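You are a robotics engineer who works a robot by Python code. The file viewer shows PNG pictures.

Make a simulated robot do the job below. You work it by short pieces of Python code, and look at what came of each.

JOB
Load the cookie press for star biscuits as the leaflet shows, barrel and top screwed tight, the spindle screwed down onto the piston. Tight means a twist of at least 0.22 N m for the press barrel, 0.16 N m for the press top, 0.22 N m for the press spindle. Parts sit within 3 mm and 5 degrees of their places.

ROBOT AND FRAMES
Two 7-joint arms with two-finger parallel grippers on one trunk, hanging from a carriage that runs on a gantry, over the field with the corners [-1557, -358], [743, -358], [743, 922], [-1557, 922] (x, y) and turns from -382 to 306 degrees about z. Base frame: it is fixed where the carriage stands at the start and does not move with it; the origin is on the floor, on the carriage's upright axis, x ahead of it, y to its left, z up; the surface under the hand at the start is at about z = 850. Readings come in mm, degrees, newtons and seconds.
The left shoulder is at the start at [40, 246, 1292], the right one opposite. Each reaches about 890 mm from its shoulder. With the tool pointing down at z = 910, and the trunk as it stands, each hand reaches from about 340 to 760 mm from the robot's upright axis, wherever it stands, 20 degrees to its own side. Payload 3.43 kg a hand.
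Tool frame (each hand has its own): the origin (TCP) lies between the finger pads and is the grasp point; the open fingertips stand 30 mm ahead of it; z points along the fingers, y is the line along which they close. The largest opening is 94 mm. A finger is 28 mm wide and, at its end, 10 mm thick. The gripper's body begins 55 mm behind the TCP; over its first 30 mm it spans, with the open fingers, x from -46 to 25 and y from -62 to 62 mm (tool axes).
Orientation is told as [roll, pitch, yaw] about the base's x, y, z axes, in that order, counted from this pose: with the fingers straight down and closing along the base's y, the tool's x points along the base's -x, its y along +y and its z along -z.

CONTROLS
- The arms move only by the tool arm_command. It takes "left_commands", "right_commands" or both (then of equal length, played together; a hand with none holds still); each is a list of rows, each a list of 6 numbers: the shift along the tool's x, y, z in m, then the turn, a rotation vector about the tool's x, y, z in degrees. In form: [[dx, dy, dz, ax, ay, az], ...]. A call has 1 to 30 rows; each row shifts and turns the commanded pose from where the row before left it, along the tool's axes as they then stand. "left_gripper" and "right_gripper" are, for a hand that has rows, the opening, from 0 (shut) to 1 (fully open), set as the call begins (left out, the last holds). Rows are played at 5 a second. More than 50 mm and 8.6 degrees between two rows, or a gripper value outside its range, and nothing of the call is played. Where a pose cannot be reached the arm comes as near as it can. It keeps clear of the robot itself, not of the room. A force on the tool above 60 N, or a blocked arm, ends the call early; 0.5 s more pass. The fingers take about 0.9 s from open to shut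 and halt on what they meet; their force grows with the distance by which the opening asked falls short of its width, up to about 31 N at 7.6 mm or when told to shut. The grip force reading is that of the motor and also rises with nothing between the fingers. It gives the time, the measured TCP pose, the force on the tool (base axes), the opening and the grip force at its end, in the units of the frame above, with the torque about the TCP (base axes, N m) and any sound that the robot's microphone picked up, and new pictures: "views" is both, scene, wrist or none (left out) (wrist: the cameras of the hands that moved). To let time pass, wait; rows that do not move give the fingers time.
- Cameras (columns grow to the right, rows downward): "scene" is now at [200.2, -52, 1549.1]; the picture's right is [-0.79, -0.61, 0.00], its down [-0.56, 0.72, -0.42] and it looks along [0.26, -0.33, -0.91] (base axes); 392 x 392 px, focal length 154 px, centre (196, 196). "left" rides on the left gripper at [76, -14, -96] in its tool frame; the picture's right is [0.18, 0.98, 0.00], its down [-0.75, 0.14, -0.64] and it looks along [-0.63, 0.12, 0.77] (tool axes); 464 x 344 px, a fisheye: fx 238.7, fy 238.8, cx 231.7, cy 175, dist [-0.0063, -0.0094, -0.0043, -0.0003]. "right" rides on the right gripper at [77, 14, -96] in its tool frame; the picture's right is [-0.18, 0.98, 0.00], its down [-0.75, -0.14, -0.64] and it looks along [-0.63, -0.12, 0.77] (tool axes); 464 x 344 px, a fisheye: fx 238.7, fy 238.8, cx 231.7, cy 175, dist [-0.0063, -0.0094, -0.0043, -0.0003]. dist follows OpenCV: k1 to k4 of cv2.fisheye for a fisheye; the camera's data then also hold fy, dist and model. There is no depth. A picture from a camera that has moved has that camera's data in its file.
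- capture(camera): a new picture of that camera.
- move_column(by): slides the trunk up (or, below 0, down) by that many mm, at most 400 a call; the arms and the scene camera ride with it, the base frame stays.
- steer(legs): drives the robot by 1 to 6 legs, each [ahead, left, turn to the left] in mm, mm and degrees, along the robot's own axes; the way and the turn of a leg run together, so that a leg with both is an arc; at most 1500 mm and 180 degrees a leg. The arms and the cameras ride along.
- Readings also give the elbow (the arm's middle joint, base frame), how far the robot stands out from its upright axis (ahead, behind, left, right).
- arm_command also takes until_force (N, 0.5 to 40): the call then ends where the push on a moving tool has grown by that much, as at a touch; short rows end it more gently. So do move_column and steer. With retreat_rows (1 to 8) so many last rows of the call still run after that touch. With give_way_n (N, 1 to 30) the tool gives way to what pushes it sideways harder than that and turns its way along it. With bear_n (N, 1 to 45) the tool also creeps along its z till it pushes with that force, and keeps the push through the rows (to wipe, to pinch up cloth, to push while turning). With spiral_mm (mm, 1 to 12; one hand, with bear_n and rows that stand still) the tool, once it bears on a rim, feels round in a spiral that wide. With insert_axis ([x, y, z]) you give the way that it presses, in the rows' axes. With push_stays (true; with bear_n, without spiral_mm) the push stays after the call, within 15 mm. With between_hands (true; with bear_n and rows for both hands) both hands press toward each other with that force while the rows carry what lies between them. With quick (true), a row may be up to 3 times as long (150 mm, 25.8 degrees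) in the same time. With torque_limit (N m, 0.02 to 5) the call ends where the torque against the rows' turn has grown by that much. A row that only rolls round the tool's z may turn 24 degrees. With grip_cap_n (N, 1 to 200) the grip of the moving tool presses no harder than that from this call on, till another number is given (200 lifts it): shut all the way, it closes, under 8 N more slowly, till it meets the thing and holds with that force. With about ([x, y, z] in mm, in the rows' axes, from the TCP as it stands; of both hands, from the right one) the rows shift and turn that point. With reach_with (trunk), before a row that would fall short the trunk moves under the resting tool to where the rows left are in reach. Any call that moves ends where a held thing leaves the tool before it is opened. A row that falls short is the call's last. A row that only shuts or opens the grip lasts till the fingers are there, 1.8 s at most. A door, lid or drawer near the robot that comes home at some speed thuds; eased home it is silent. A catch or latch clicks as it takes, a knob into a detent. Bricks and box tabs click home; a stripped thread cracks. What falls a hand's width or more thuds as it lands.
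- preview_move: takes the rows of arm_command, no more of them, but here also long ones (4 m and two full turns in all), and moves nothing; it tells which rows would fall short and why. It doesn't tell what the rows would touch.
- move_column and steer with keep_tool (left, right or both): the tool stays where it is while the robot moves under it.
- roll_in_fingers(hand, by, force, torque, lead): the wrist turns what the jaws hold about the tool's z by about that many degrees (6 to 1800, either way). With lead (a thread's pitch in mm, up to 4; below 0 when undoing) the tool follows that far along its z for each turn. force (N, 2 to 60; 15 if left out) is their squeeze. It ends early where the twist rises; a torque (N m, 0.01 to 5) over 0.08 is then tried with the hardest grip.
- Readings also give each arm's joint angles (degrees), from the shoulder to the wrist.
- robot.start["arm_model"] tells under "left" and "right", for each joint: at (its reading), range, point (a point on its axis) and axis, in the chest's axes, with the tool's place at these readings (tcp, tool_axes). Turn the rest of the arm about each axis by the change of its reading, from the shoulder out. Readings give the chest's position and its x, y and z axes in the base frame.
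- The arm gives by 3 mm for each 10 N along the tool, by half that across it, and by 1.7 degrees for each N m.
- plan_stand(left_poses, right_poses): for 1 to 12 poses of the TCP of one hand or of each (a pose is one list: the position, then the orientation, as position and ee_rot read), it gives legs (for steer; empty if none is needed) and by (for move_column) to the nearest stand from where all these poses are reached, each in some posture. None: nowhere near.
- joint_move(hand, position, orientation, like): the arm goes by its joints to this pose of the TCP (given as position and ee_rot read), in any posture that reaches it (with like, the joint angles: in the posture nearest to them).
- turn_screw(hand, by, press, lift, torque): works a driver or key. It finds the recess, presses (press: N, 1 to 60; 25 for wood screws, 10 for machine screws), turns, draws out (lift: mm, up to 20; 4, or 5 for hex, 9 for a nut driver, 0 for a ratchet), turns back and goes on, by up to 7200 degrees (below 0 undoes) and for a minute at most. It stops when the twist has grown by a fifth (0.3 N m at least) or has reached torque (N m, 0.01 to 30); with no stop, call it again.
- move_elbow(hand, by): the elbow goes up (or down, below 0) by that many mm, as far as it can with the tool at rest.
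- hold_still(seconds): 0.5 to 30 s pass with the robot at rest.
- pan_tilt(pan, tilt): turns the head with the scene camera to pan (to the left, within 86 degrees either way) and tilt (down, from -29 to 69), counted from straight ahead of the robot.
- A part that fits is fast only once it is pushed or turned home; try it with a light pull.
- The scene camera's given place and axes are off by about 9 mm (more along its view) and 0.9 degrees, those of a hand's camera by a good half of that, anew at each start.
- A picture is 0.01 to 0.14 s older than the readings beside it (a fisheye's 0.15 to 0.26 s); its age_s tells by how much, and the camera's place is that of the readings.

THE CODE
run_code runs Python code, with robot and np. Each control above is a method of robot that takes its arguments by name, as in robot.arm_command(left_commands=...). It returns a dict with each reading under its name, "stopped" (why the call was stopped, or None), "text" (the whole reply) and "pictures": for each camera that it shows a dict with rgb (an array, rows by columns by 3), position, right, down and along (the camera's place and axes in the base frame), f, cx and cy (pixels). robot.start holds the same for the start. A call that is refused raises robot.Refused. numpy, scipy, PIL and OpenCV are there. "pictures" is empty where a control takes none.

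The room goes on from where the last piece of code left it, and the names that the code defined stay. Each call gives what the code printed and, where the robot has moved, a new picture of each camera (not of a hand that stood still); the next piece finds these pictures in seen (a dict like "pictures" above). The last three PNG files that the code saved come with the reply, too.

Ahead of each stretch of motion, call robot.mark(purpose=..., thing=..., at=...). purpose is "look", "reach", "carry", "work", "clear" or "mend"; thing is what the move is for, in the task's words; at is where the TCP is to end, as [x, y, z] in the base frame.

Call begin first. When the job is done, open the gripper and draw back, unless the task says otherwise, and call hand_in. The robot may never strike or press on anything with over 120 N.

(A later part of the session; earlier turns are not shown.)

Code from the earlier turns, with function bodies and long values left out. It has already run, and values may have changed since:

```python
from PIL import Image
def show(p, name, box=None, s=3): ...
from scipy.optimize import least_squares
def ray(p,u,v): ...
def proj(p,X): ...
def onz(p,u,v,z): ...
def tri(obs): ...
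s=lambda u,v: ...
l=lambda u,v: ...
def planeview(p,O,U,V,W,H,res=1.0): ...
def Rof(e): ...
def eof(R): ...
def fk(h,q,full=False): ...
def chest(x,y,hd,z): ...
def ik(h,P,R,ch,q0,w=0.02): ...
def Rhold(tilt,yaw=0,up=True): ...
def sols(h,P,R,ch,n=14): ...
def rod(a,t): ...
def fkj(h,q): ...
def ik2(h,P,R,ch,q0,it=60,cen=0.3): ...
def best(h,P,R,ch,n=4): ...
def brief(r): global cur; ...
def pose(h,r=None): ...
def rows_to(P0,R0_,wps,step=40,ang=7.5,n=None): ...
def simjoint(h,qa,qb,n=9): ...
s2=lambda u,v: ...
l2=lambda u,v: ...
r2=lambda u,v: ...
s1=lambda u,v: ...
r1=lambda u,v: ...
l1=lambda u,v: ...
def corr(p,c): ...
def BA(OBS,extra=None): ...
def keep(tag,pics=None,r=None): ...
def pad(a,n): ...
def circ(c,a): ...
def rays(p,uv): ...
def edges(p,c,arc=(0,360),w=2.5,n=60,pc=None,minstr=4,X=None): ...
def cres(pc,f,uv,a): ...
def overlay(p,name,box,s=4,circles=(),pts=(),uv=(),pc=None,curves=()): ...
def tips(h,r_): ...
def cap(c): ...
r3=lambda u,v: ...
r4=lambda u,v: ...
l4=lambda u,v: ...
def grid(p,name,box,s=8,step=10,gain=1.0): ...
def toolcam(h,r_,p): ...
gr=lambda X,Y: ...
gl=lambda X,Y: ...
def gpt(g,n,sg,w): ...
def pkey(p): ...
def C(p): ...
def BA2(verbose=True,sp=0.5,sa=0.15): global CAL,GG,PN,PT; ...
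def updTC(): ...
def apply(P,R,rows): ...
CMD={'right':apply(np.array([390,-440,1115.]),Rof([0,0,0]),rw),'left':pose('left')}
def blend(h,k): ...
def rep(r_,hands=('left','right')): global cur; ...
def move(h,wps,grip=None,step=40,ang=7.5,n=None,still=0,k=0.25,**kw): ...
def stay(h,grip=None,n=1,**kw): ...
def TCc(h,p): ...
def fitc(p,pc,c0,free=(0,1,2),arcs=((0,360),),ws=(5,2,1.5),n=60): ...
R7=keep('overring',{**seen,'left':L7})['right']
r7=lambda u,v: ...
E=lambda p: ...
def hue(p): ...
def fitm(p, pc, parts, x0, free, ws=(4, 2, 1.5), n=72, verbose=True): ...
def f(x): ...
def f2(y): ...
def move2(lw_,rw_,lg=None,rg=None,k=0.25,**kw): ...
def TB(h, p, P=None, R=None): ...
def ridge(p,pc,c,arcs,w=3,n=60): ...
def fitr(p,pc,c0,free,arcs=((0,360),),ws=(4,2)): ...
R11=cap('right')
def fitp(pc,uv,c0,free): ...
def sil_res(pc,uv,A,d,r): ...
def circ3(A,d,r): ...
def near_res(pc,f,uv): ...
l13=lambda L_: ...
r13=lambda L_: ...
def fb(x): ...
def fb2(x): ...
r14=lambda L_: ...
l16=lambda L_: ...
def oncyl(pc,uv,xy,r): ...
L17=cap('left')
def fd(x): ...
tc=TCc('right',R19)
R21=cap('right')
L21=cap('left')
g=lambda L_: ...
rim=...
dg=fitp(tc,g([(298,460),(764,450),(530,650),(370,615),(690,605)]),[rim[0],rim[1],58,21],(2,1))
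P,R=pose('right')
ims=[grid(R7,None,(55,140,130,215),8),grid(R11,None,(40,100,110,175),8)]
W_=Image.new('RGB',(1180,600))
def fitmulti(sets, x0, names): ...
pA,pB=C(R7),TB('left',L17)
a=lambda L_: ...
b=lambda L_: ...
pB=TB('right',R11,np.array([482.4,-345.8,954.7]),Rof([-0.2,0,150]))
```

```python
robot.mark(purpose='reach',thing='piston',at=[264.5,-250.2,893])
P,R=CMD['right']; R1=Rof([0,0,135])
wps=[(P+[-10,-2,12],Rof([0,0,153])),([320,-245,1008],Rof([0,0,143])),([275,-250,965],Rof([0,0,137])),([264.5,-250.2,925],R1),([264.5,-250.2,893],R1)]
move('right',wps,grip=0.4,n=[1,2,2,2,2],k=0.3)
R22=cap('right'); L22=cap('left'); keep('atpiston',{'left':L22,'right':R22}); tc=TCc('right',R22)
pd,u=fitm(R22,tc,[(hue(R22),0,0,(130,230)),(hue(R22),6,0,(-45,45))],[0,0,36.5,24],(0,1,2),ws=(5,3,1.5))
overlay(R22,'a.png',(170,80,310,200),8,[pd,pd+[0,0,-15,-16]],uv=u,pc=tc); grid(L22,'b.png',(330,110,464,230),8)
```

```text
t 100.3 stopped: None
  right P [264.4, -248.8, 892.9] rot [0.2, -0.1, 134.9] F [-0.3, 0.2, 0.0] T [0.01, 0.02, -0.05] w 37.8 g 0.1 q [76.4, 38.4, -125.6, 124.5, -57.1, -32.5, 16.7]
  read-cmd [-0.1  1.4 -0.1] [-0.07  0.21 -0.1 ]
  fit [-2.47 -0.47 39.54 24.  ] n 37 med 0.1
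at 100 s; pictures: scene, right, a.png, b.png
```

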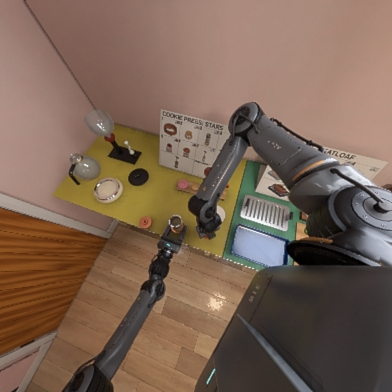

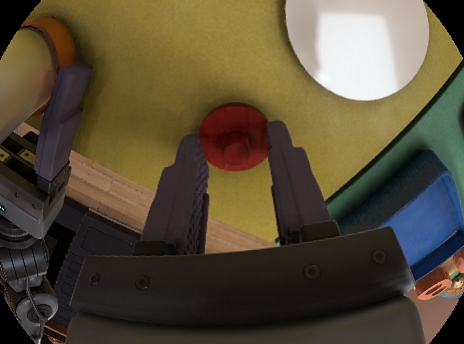

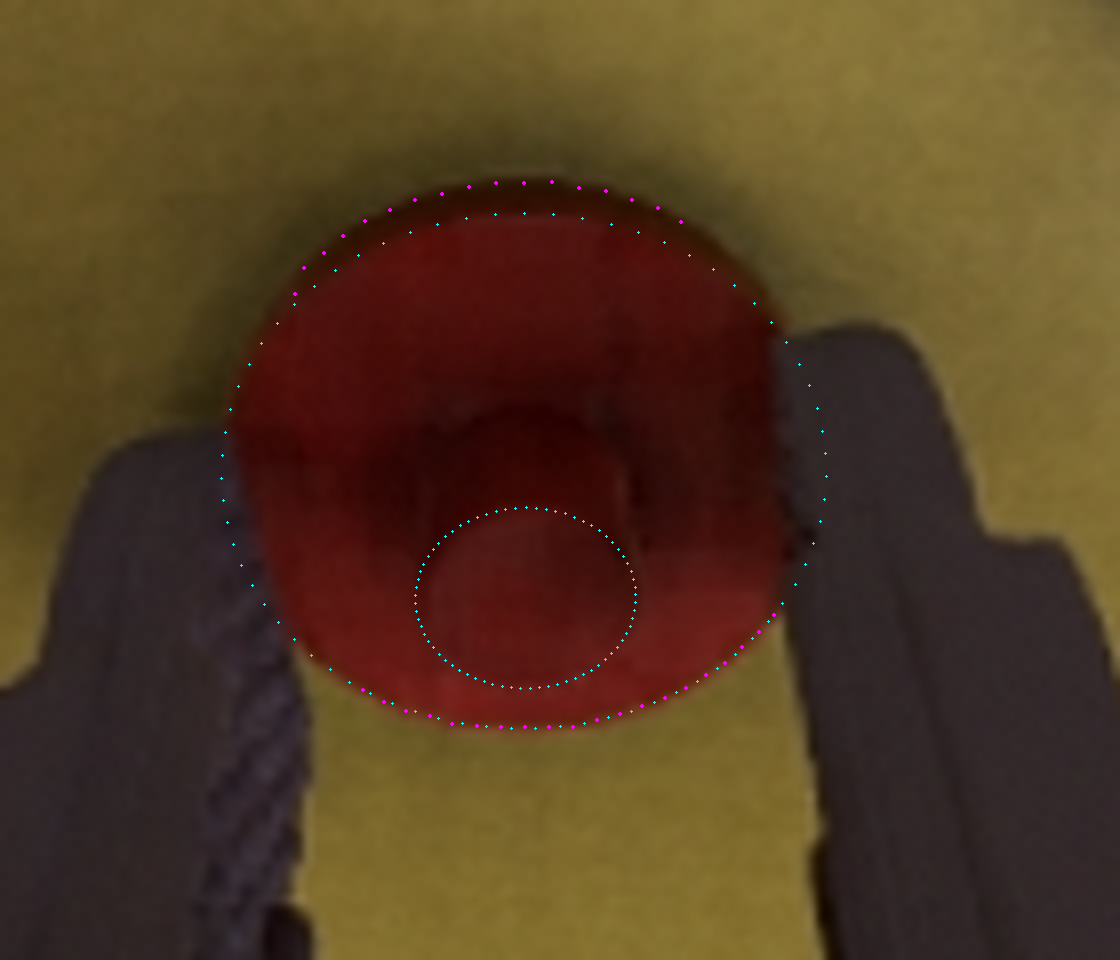

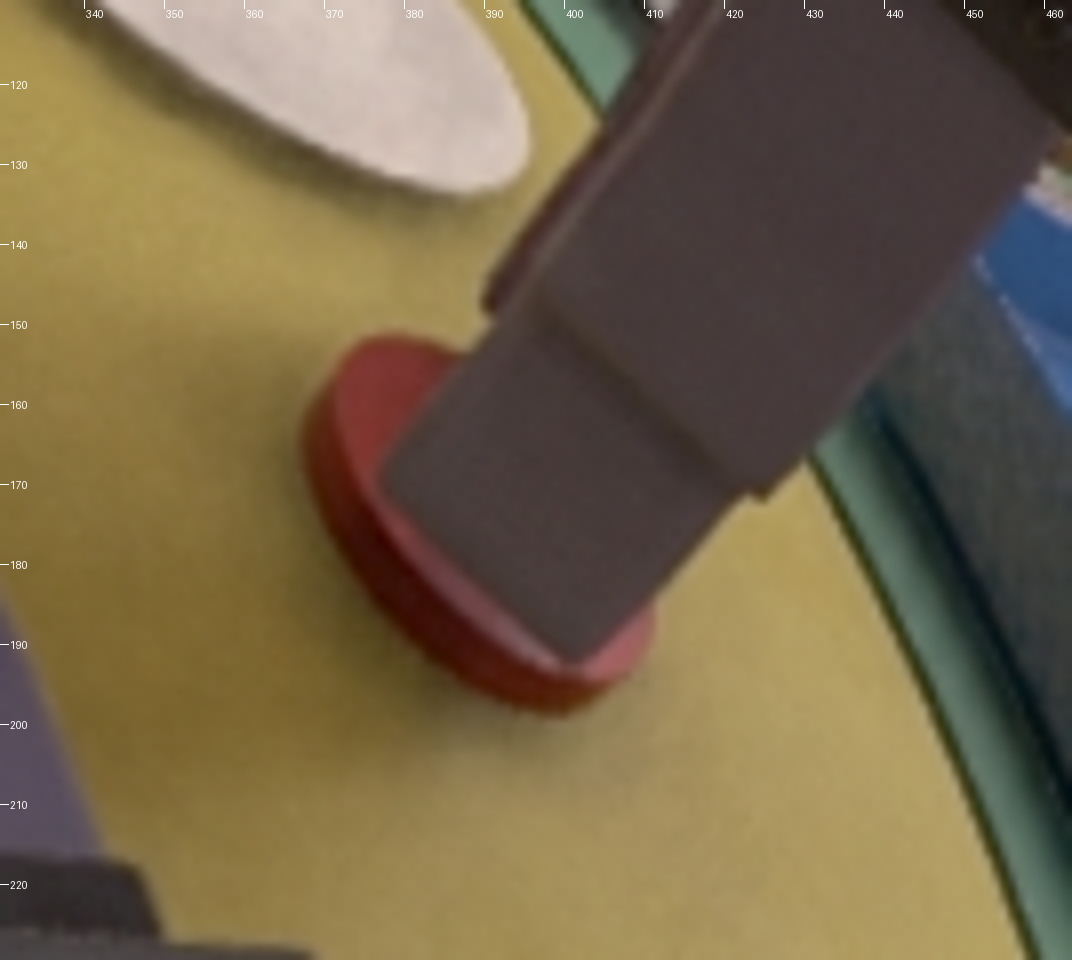

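```python
P,R=CMD['right']; pl=TB('left',L22); q=dict(pl); q['position']=R.T@(pl['position']-P)
for k in('right','down','along'): q[k]=R.T@pl[k]
def ony(pc,uv,y_):
    d=rays(pc,np.array(uv,float)); return pc['position']+d*((y_-pc['position'][1])/d[:,1])[:,None]
g=lambda L_:np.array(L_)/8-.5+[330,110]
print(ony(q,g([(376,484),(572,665),(430,405),(660,590)]),-26.5))
b=lambda L_:(np.array(L_)-[570,0])/8-.5+[355,140]
for zt in (36,37,38,39):
    xx=fitmulti([(q,b([(760,95),(703,160),(760,290),(860,395),(960,441),(1024,375),(1000,285),(850,118)]),lambda x:[x[0],x[1],zt,x[2]])],[0,0,24],'xyr')
    fitm(R22,tc,[(hue(R22),0,0,(130,230)),(hue(R22),6,0,(-45,45))],[-2.47+(39.54-zt)*.58,-.4,zt,24-(39.54-zt)*.18],(0,1,3),ws=(1.5,))
```

```text
[[ 12.01 -26.5   28.83]
 [-14.78 -26.5   28.61]
 [ 12.85 -26.5   18.36]
 [-15.76 -26.5   15.94]]
{'x': -2.5, 'y': 2.5, 'r': 24.1} 0.4
  fit [-0.35 -0.11 36.   23.3 ] n 37 med 0.1
{'x': -2.8, 'y': 4.3, 'r': 24.3} 0.4
  fit [-0.94 -0.26 37.   23.51] n 36 med 0.1
{'x': -3.0, 'y': 6.2, 'r': 24.6} 0.4
  fit [-1.53 -0.35 38.   23.71] n 36 med 0.09
{'x': -3.3, 'y': 8.1, 'r': 24.8} 0.4
  fit [-2.14 -0.41 39.   23.89] n 37 med 0.1
at 100 s; pictures: none, as the robot has not moved
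```

```python
P,R=CMD['right']
move('right',[(P+R@[-0.9,-0.3,0.5],R)],k=0)
r_=stay('right',grip=0,grip_cap_n=20,n=2)
if 12<r_['right_width']<19:
    robot.mark(purpose='carry',thing='piston',at=[406.8,-232.5,995])
    P,R=CMD['right']; R1=Rof([0,0,155])
    wps=[(P+[0,0,35],R),([285,-248,995],Rof([0,0,141])),([335,-242,1035],Rof([0,0,147])),([392,-234.5,1037],Rof([0,0,153])),([406.8,-232.5,1021],R1)]
    move('right',wps,n=[1,2,2,2,2])
R23=cap('right'); grid(R23,'a.png',(170,70,310,200),8)
```

```text
t 100.6 stopped: None
  right P [264.3, -248.9, 893.2] rot [0.1, -0.1, 134.9] F [-0.5, 0.7, 0.6] T [-0.02, -0.01, 0.02] w 37.8 g 0.0 q [76.5, 38.5, -125.6, 124.6, -57.1, -32.6, 16.7]
  read-cmd [0.25 0.03 0.73] [ 0.02  0.08 -0.07]
t 102.4 stopped: None
  right P [263.5, -248.6, 893.4] rot [0.2, 0.0, 134.9] F [-0.6, -0.8, 0.3] T [-0.05, 0.0, -0.01] w 14.7 g 16.7 q [76.4, 38.3, -125.6, 124.6, -57.2, -32.6, 16.9]
  > left_mean force: [0.05, 0.28, 0.05]
  > right_mean force: [-0.12, -0.22, 0.07]
t 104.7 stopped: None
  right P [407.1, -232.0, 1020.6] rot [0.0, 0.4, 155.0] F [0.4, -0.5, -0.5] T [-0.06, -0.03, 0.0] w 14.7 g 17.3 q [94.7, 29.2, -113.8, 116.9, -68.9, -6.1, 2.5]
  read-cmd [ 0.3  0.5 -0.4] [-0.17 -0.36 -0.  ]
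at 105 s; pictures: scene, right, a.png
```

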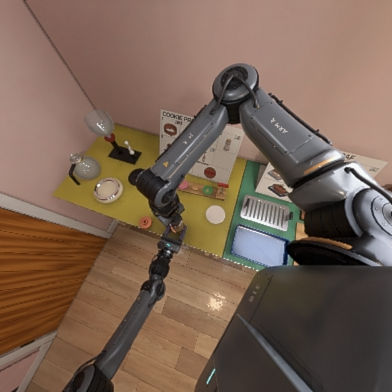

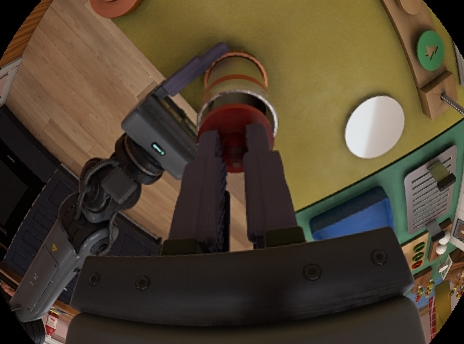

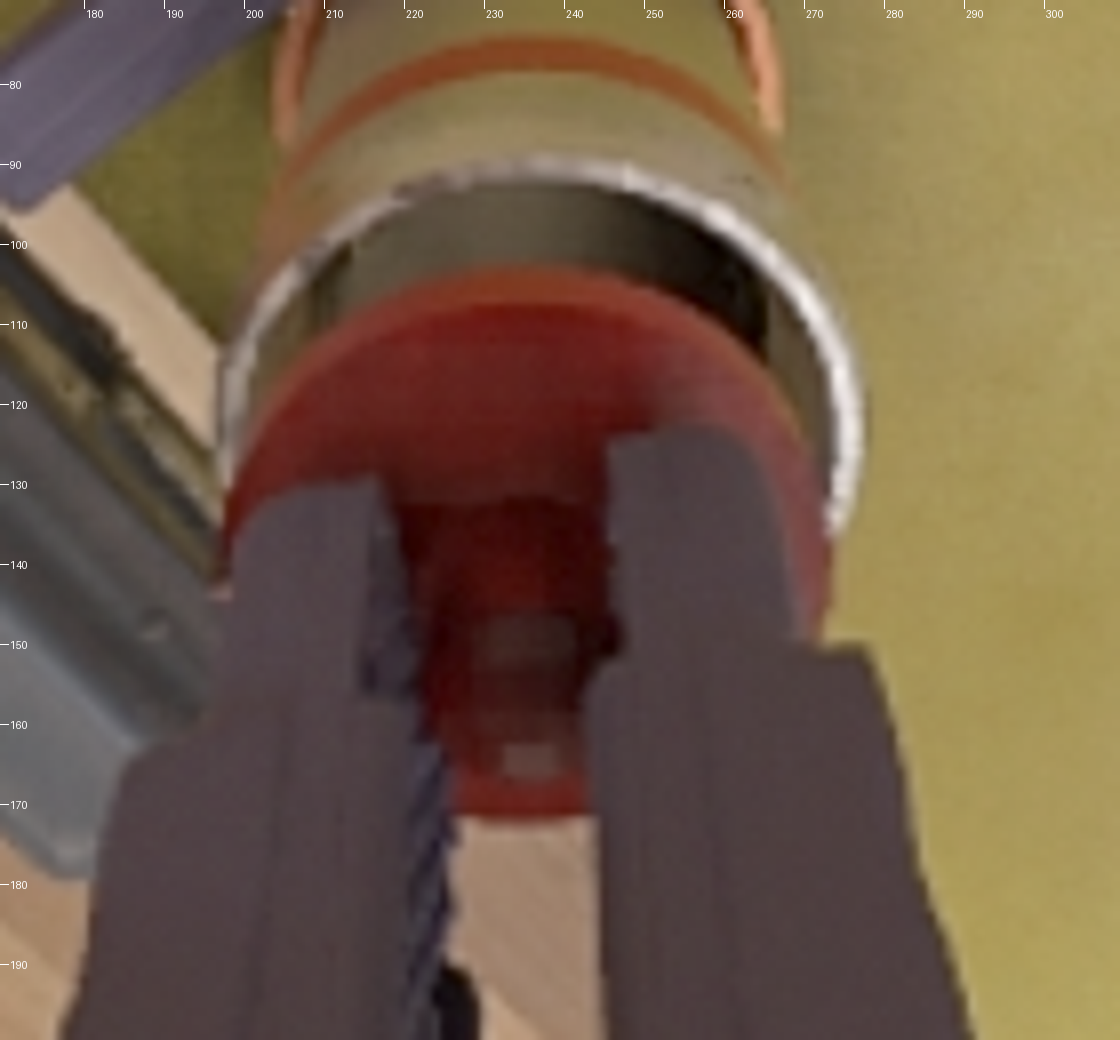

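```python
tc=TCc('right',R23); g=lambda L_:np.array(L_)/8-.5+[170,70]
rim,u=fitr(R23,tc,[0,1,50.5,25.92],(0,1,2),arcs=((-85,95),),ws=(3,1.5))
rimb,u=fitr(R23,tc,[0,1,50.5,25.92],(0,1),arcs=((-85,95),),ws=(3,1.5))
pd=fitmulti([(tc,g([(530,303),(420,318),(640,322),(525,821),(470,817),(580,816),(222,560),(833,570)]),lambda x:[x[0],x[1],36.5,x[2]]),(tc,g([(530,265),(400,288),(660,290),(300,360),(760,365)]),lambda x:[x[0],x[1],36.5+x[3],x[2]])],[0,0,23.5,6],'xyrt')
overlay(R23,'a.png',(170,70,310,200),8,[rim,[pd[0],pd[1],36.5,pd[2]],[pd[0],pd[1],36.5+pd[3],pd[2]]],uv=u,pc=tc)
```

```text
ridge [ 1.13  1.56 51.11 25.92] 26 0.1
  ridge [ 1.3   1.58 50.5  25.92] 25 0.12
{'x': -1.7, 'y': -0.1, 'r': 23.7, 't': 7.2} 0.2
at 105 s; pictures: a.png
```

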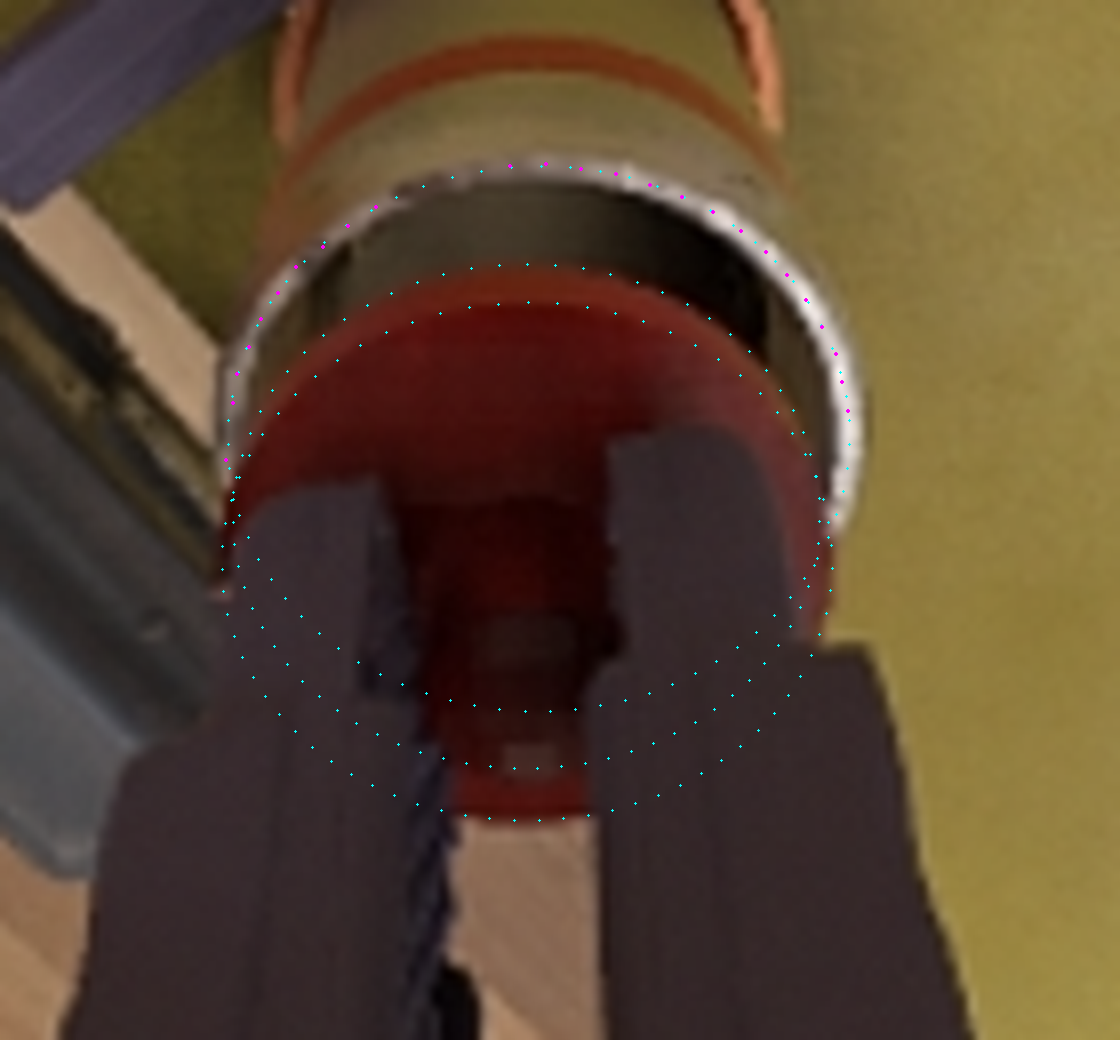

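```python
P,R=CMD['right']; P1=P+R@[2.6,1.7,3]
r_=move('right',[(P1,R),(P1+[0,0,-23],R)],n=[2,8],until_force=2.5)
R24=cap('right'); grid(R24,'a.png',(170,80,310,210),8)
```

```text
t 106.3 stopped: stopped in row 6 (right hand): the force on the tool changed by as much as was asked; the commanded pose now lies on the row's line, as far along as the tool got
  right P [409.3, -234.1, 1014.2] rot [0.0, 0.3, 154.9] F [0.3, 0.8, -1.1] T [0.0, 0.01, -0.01] w 14.7 g 16.9 q [93.8, 29.5, -114.2, 115.8, -68.3, -6.6, 1.3]
  > stopped in row 6 (right hand): the force on the tool changed by as much as was asked; the commanded pose now lies on the row's line, as far along as the tool got
  read-cmd [ 0.78  0.92 19.3 ] [-0.08 -0.18 -0.1 ]
at 106 s; pictures: scene, right, a.png
```

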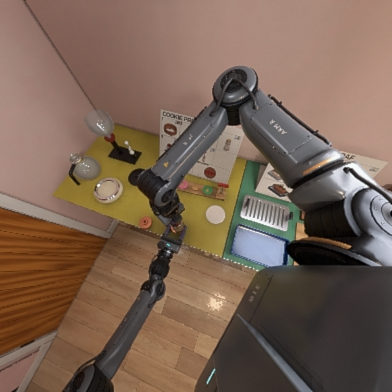

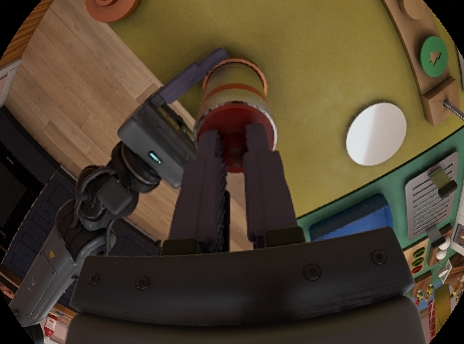

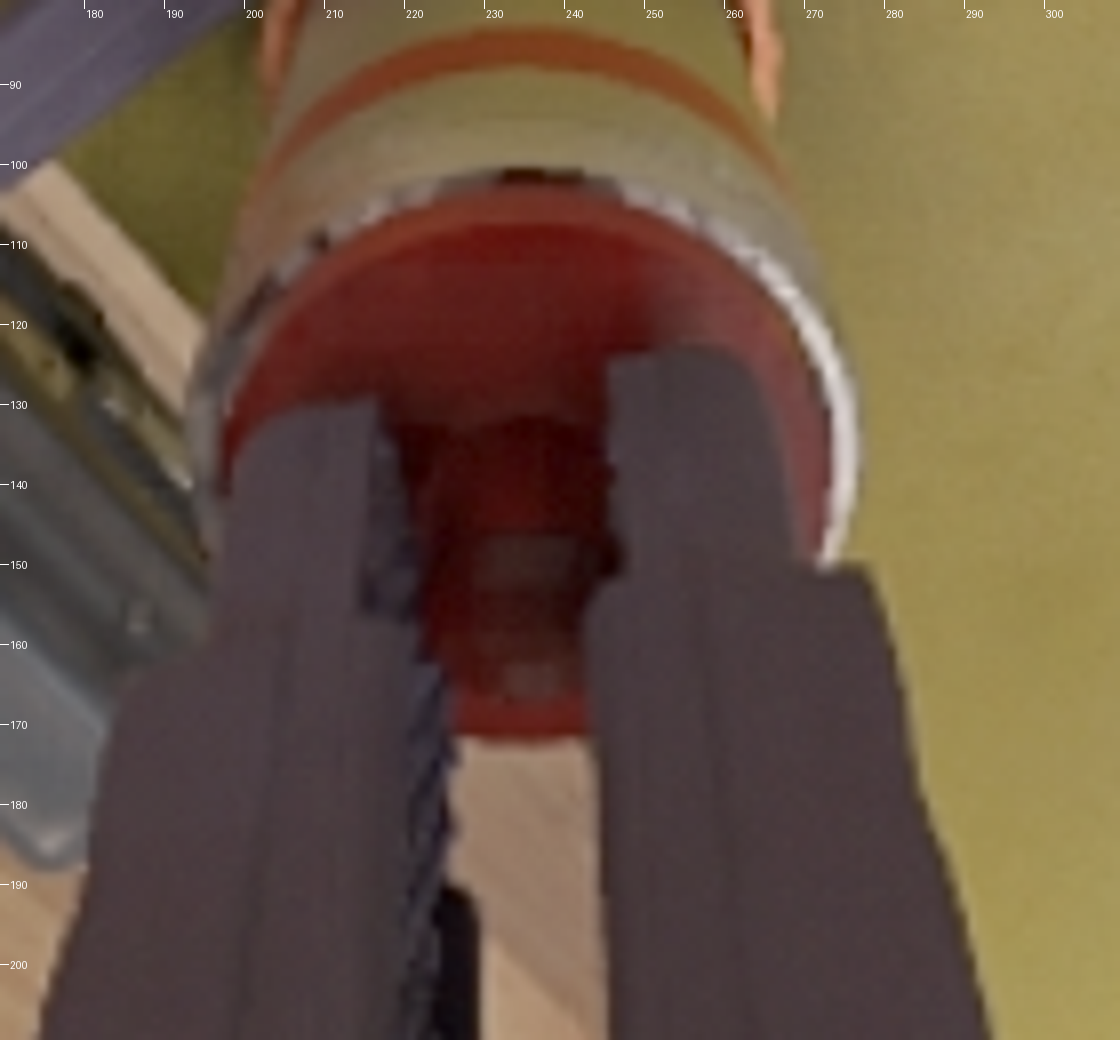

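```python
tc=TCc('right',R24); g=lambda L_:np.array(L_)/8-.5+[170,80]
ro=fitmulti([(tc,g([(535,168),(430,181),(640,186),(330,226),(750,240),(830,340),(859,440),(845,540),(189,420),(225,320),(200,540)]),lambda x:[x[0],x[1],x[2],27.0])],[-2,0,43],'xyz')
rim,u=fitr(R24,tc,[-2,0,43,25.92],(0,1,2),arcs=((-40,-20),(25,110)),ws=(2,1.2))
pd=fitmulti([(tc,g([(530,223),(420,238),(640,242),(525,744),(470,740),(580,739),(222,470),(833,460)]),lambda x:[x[0],x[1],36.5,x[2]]),(tc,g([(530,185),(400,208),(660,212),(300,278),(760,280)]),lambda x:[x[0],x[1],36.5+x[3],x[2]])],[0,0,23.5,6],'xyrt')
overlay(R24,'a.png',(185,85,290,180),12,[np.r_[ro,27],np.r_[ro,24.8],[pd[0],pd[1],36.5+pd[3],pd[2]]],uv=u,pc=tc)
```

```text
{'x': -2.5, 'y': -0.5, 'z': 41.1} 0.5
  ridge [-2.62 -0.35 42.4  25.92] 15 0.11
{'x': -1.8, 'y': -0.1, 'r': 23.9, 't': 7.2} 0.2
at 106 s; pictures: a.png
```

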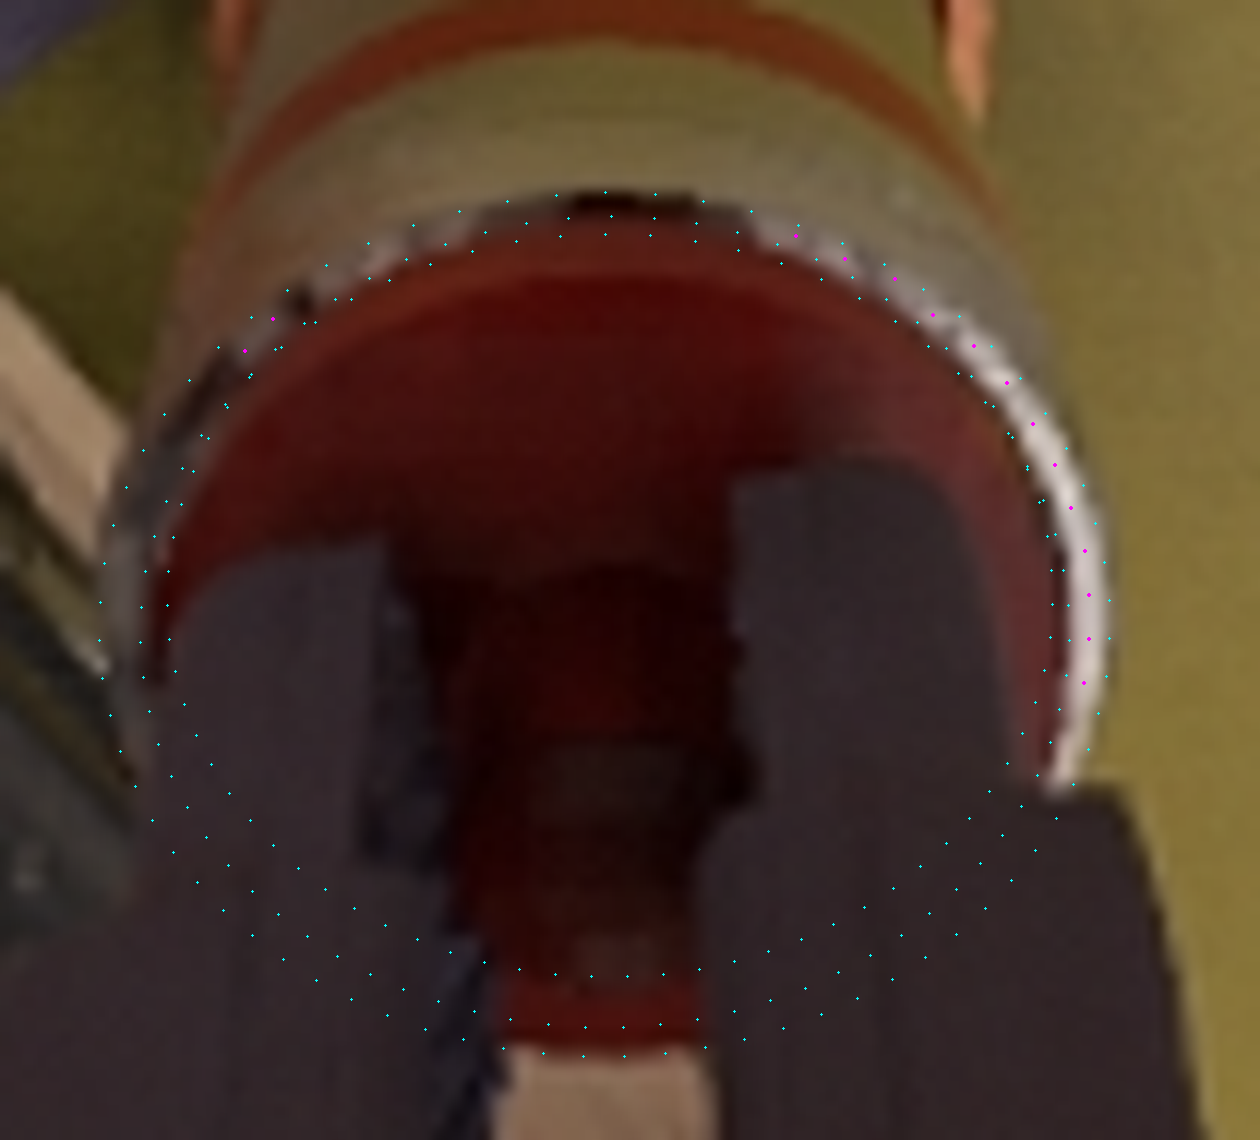

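```python
P,R=CMD['right']; P1=P+R@[-1.2,-0.3,-0.2]
r_=move('right',[(P1,R),(P1,R),(P1+[0,0,-18],R)],n=[1,1,7],until_force=2.5)
R25=cap('right'); grid(R25,'a.png',(170,80,310,210),8)
```

```text
t 108.5 stopped: None
  right P [407.7, -234.0, 993.4] rot [0.0, 0.3, 154.9] F [0.0, 0.3, -0.6] T [-0.01, 0.01, -0.01] w 14.7 g 17.0 q [91.5, 28.9, -115.3, 114.3, -66.9, -8.8, 0.2]
  read-cmd [-0.64 -0.68 -2.99] [ 0. -0.  0.]
at 109 s; pictures: scene, right, a.png
```

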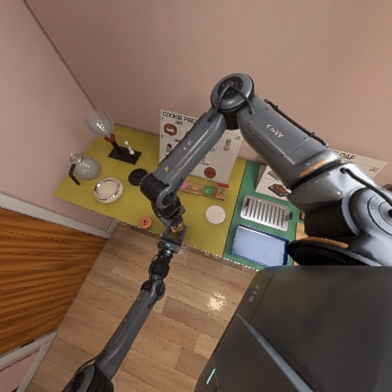

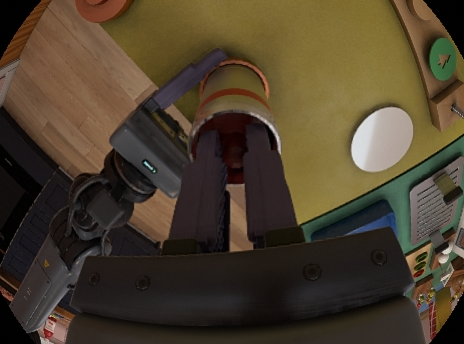

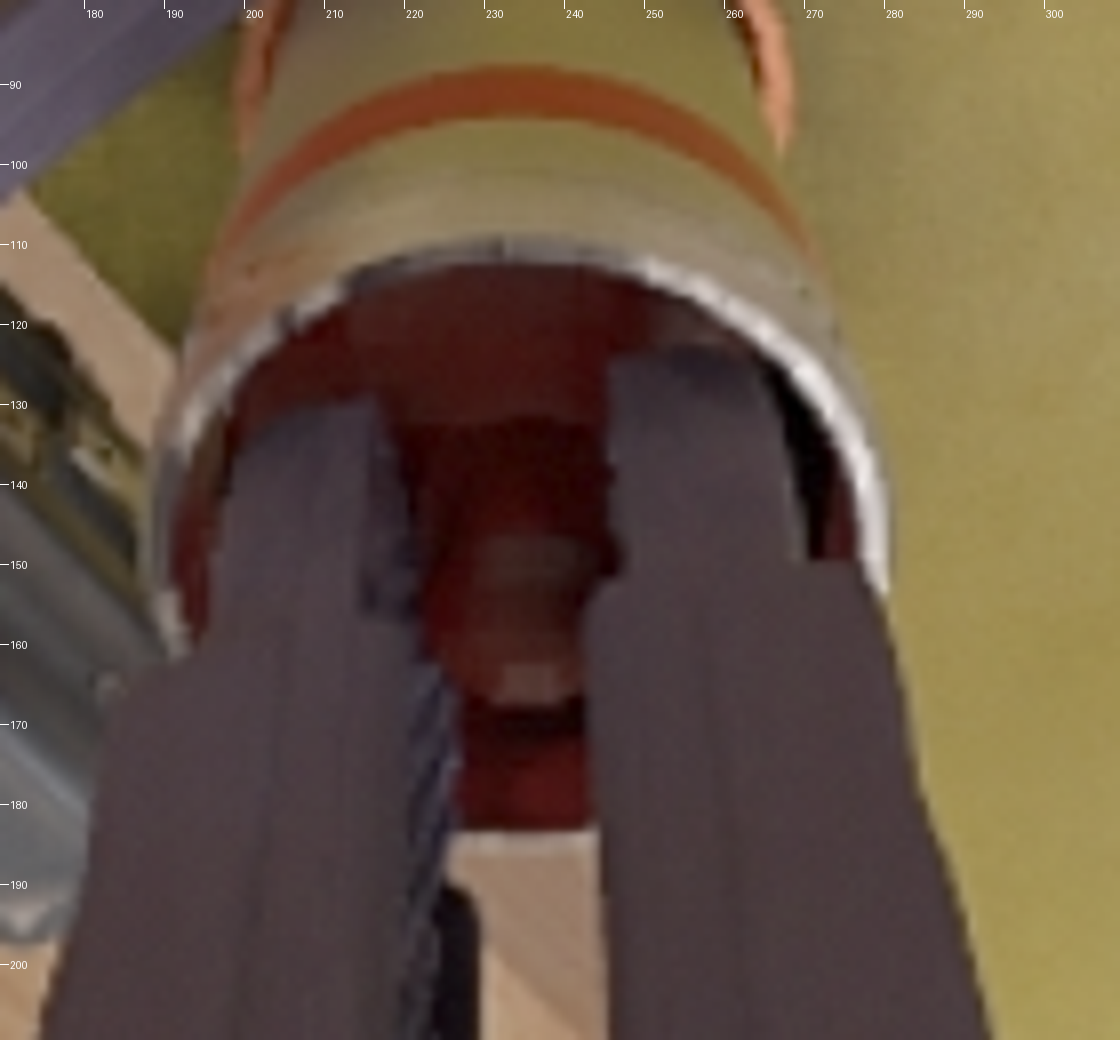

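```python
robot.mark(purpose='clear',thing='piston',at=[408,-233.5,1018])
stay('right',grip=0.205,n=2)
P,R=CMD['right']
move('right',[(P+[0,0,22],R)],n=[2])
R26=cap('right'); grid(R26,'a.png',(170,70,310,200),8,gain=1.3)
```

```text
t 109.5 stopped: None
  right P [407.6, -234.0, 993.3] rot [0.0, 0.3, 154.9] F [0.7, -0.1, 0.0] T [0.01, 0.01, 0.0] w 18.8 g 0.0 q [91.5, 28.9, -115.3, 114.3, -66.9, -8.8, 0.3]
  > left_mean force: [0.15, 0.14, -0.09]
  > right_mean force: [-0.09, -0.03, -0.13]
t 110.4 stopped: None
  right P [407.4, -234.1, 1015.2] rot [0.0, 0.3, 154.9] F [0.9, 0.4, -0.5] T [0.01, -0.03, -0.02] w 18.8 g 0.1 q [93.8, 29.7, -113.6, 116.4, -68.9, -6.7, 1.8]
  read-cmd [-0.78 -0.61 -2.45] [0. 0. 0.]
at 110 s; pictures: scene, right, a.png
```

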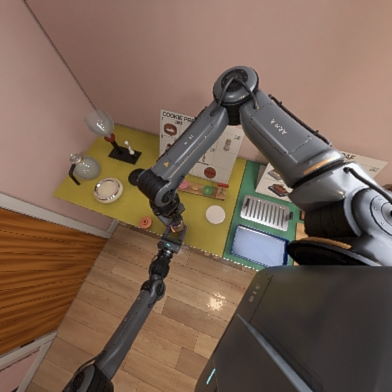

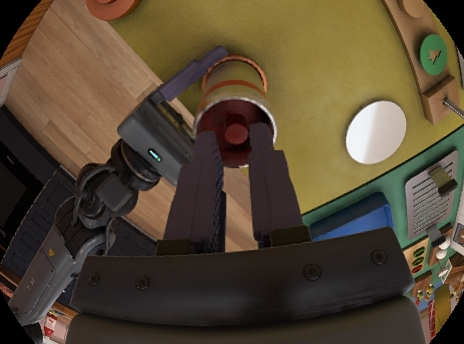

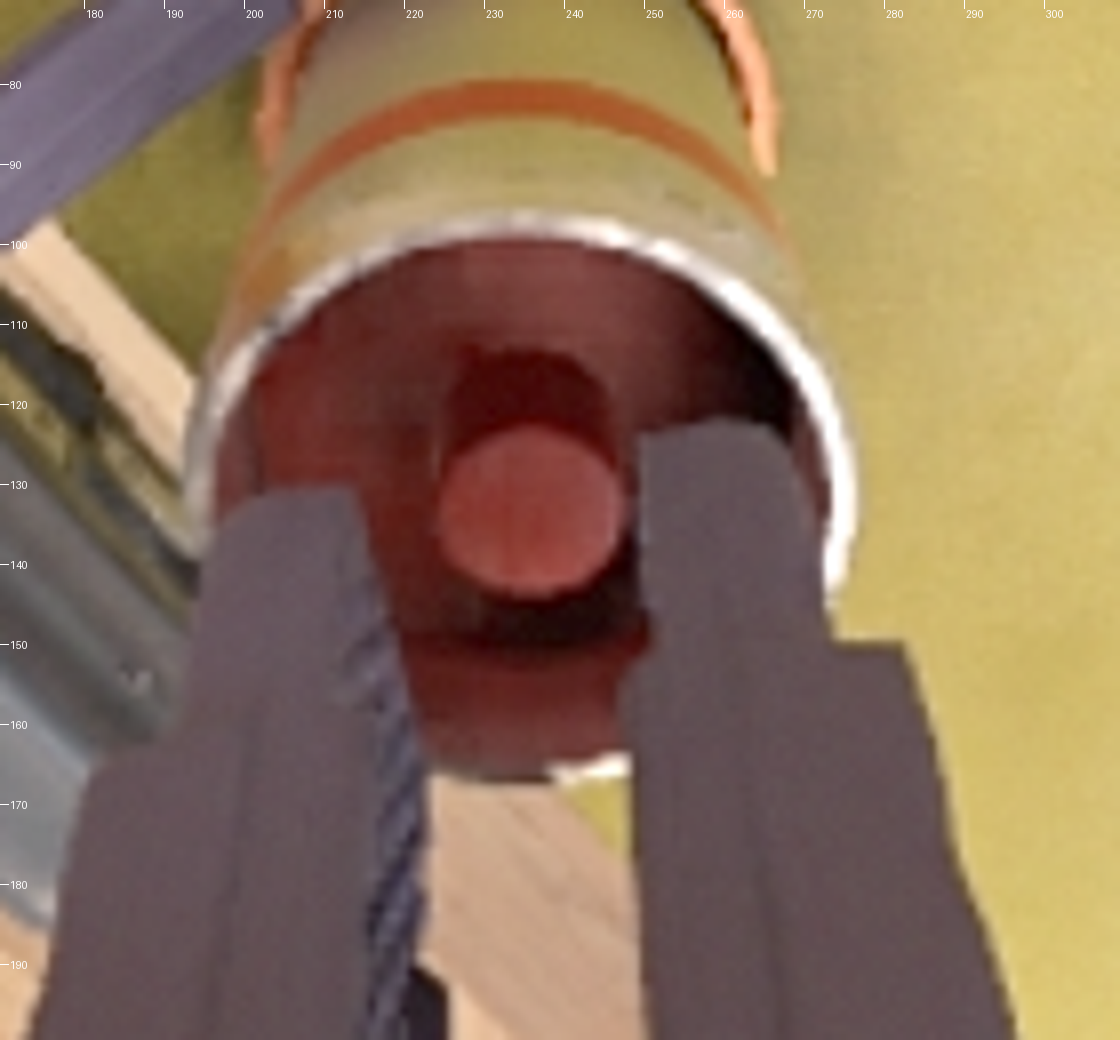

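```python
blend('right',0.6)
robot.mark(purpose='reach',thing='press top',at=[571.8,-197,884])
P,R=CMD['right']; R1=Rof([0,0,150])
wps=[([490,-218,1015],Rof([0,0,153])),([555,-201,975],R1),([571.8,-197,925],R1),([571.8,-197,886],R1)]
print(robot.preview_move(right_commands=rows_to(P,R,wps))['text'])
move('right',wps,grip=0.88,n=[3,2,2,3],k=0.3)
R27=cap('right'); tc=TCc('right',R27); keep('attop',{'right':R27})
overlay(R27,'a.png',(160,70,320,220),8,[[0,0,22,31],[0,0,36,32.5],[0,0,12,12.3]],pc=tc)
```

```text
every row is in reach
t 112.7 stopped: None
  right P [571.8, -194.5, 884.9] rot [-0.4, -0.3, 150.2] F [0.7, 0.6, -0.4] T [-0.01, 0.02, 0.01] w 81.9 g 0.0 q [77.9, 1.6, -118.9, 57.9, -58.6, 4.7, -17.6]
  read-cmd [-0.   2.5 -1.1] [0.5  0.06 0.2 ]
at 113 s; pictures: scene, right, a.png
```

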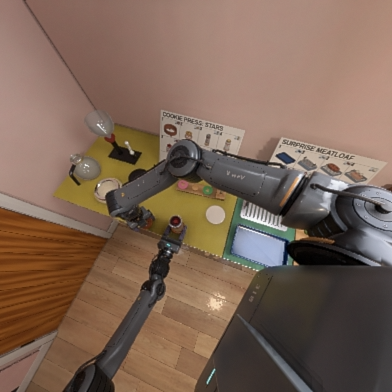

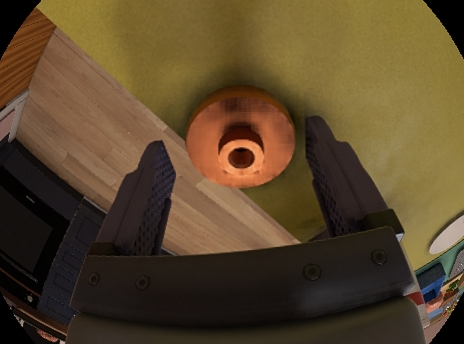

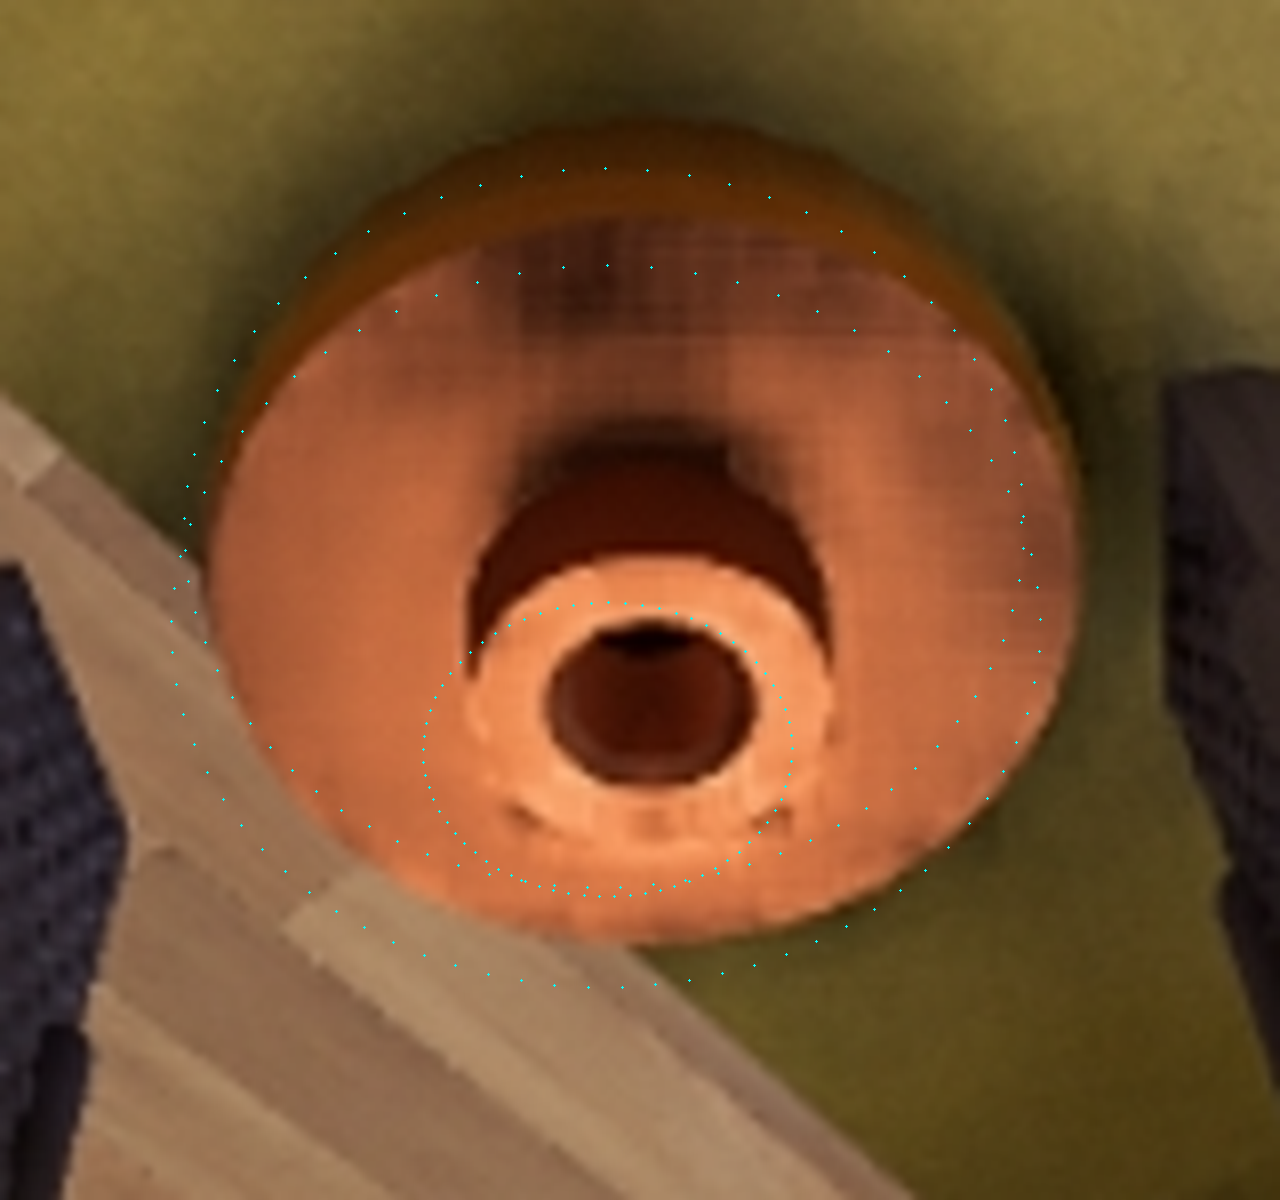

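```python
g=lambda L_:np.array(L_)/8-.5+[160,70]
face=g([(650,216),(450,260),(300,370),(210,600),(260,750),(400,893),(650,945),(850,905),(1020,765),(1075,560),(990,360),(850,258)]); boss=g([(650,553),(520,600),(470,690),(780,597),(834,700)]); bot=g([(640,118),(450,160),(830,165)]); hole=g([(650,619),(545,702),(757,702),(650,788)])
for zf in (19,21,23):
    x=fitmulti([(tc,face,lambda x:[x[0],x[1],zf,x[2]]),(tc,boss,lambda x:[x[0],x[1],x[3],x[4]]),(tc,hole,lambda x:[x[0],x[1],x[3],x[5]]),(tc,bot,lambda x:[x[0],x[1],x[6],x[2]+1.6])],[3,3,31,12,12,7,35],'x y r zb rb rh zbot'.split())
```

```text
{'x': 5.2, 'y': 3.7, 'r': 29.6, 'zb': 9.8, 'rb': 11.6, 'rh': 6.7, 'zbot': 33.1} 0.8
{'x': 3.9, 'y': 3.5, 'r': 30.2, 'zb': 11.6, 'rb': 11.8, 'rh': 6.9, 'zbot': 35.5} 0.8
{'x': 2.6, 'y': 3.4, 'r': 30.7, 'zb': 13.5, 'rb': 12.0, 'rh': 7.0, 'zbot': 37.8} 0.7
at 113 s; pictures: none, as the robot has not moved
```

```python
blend('right',0.4)
P,R=CMD['right']
move('right',[(P+R@[3.7,3.5,2],Rof([0,0,150]))],n=[2],k=0.3)
stay('right',grip=0,grip_cap_n=200,n=2)
R28=cap('right'); grid(R28,'a.png',(160,70,320,220),8)
```

```text
t 113.6 stopped: None
  right P [572.0, -198.1, 884.4] rot [0.4, -0.2, 150.2] F [0.2, -0.5, 0.4] T [0.01, 0.01, 0.0] w 81.9 g 0.0 q [77.9, 1.4, -119.3, 57.3, -59.0, 4.9, -18.0]
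  read-cmd [-1.26  2.32  1.06] [-0.25  0.37  0.2 ]
t 114.9 stopped: None
  right P [572.2, -198.1, 884.6] rot [0.4, -0.2, 150.2] F [-0.8, 0.1, -0.7] T [0.04, -0.01, 0.01] w 63.5 g 30.9 q [77.9, 1.4, -119.3, 57.3, -59.0, 4.9, -18.0]
  > left_mean force: [0.16, -0.18, 0.03]
  > right_mean force: [-0.2, -0.05, -0.19]
at 115 s; pictures: scene, right, a.png
```

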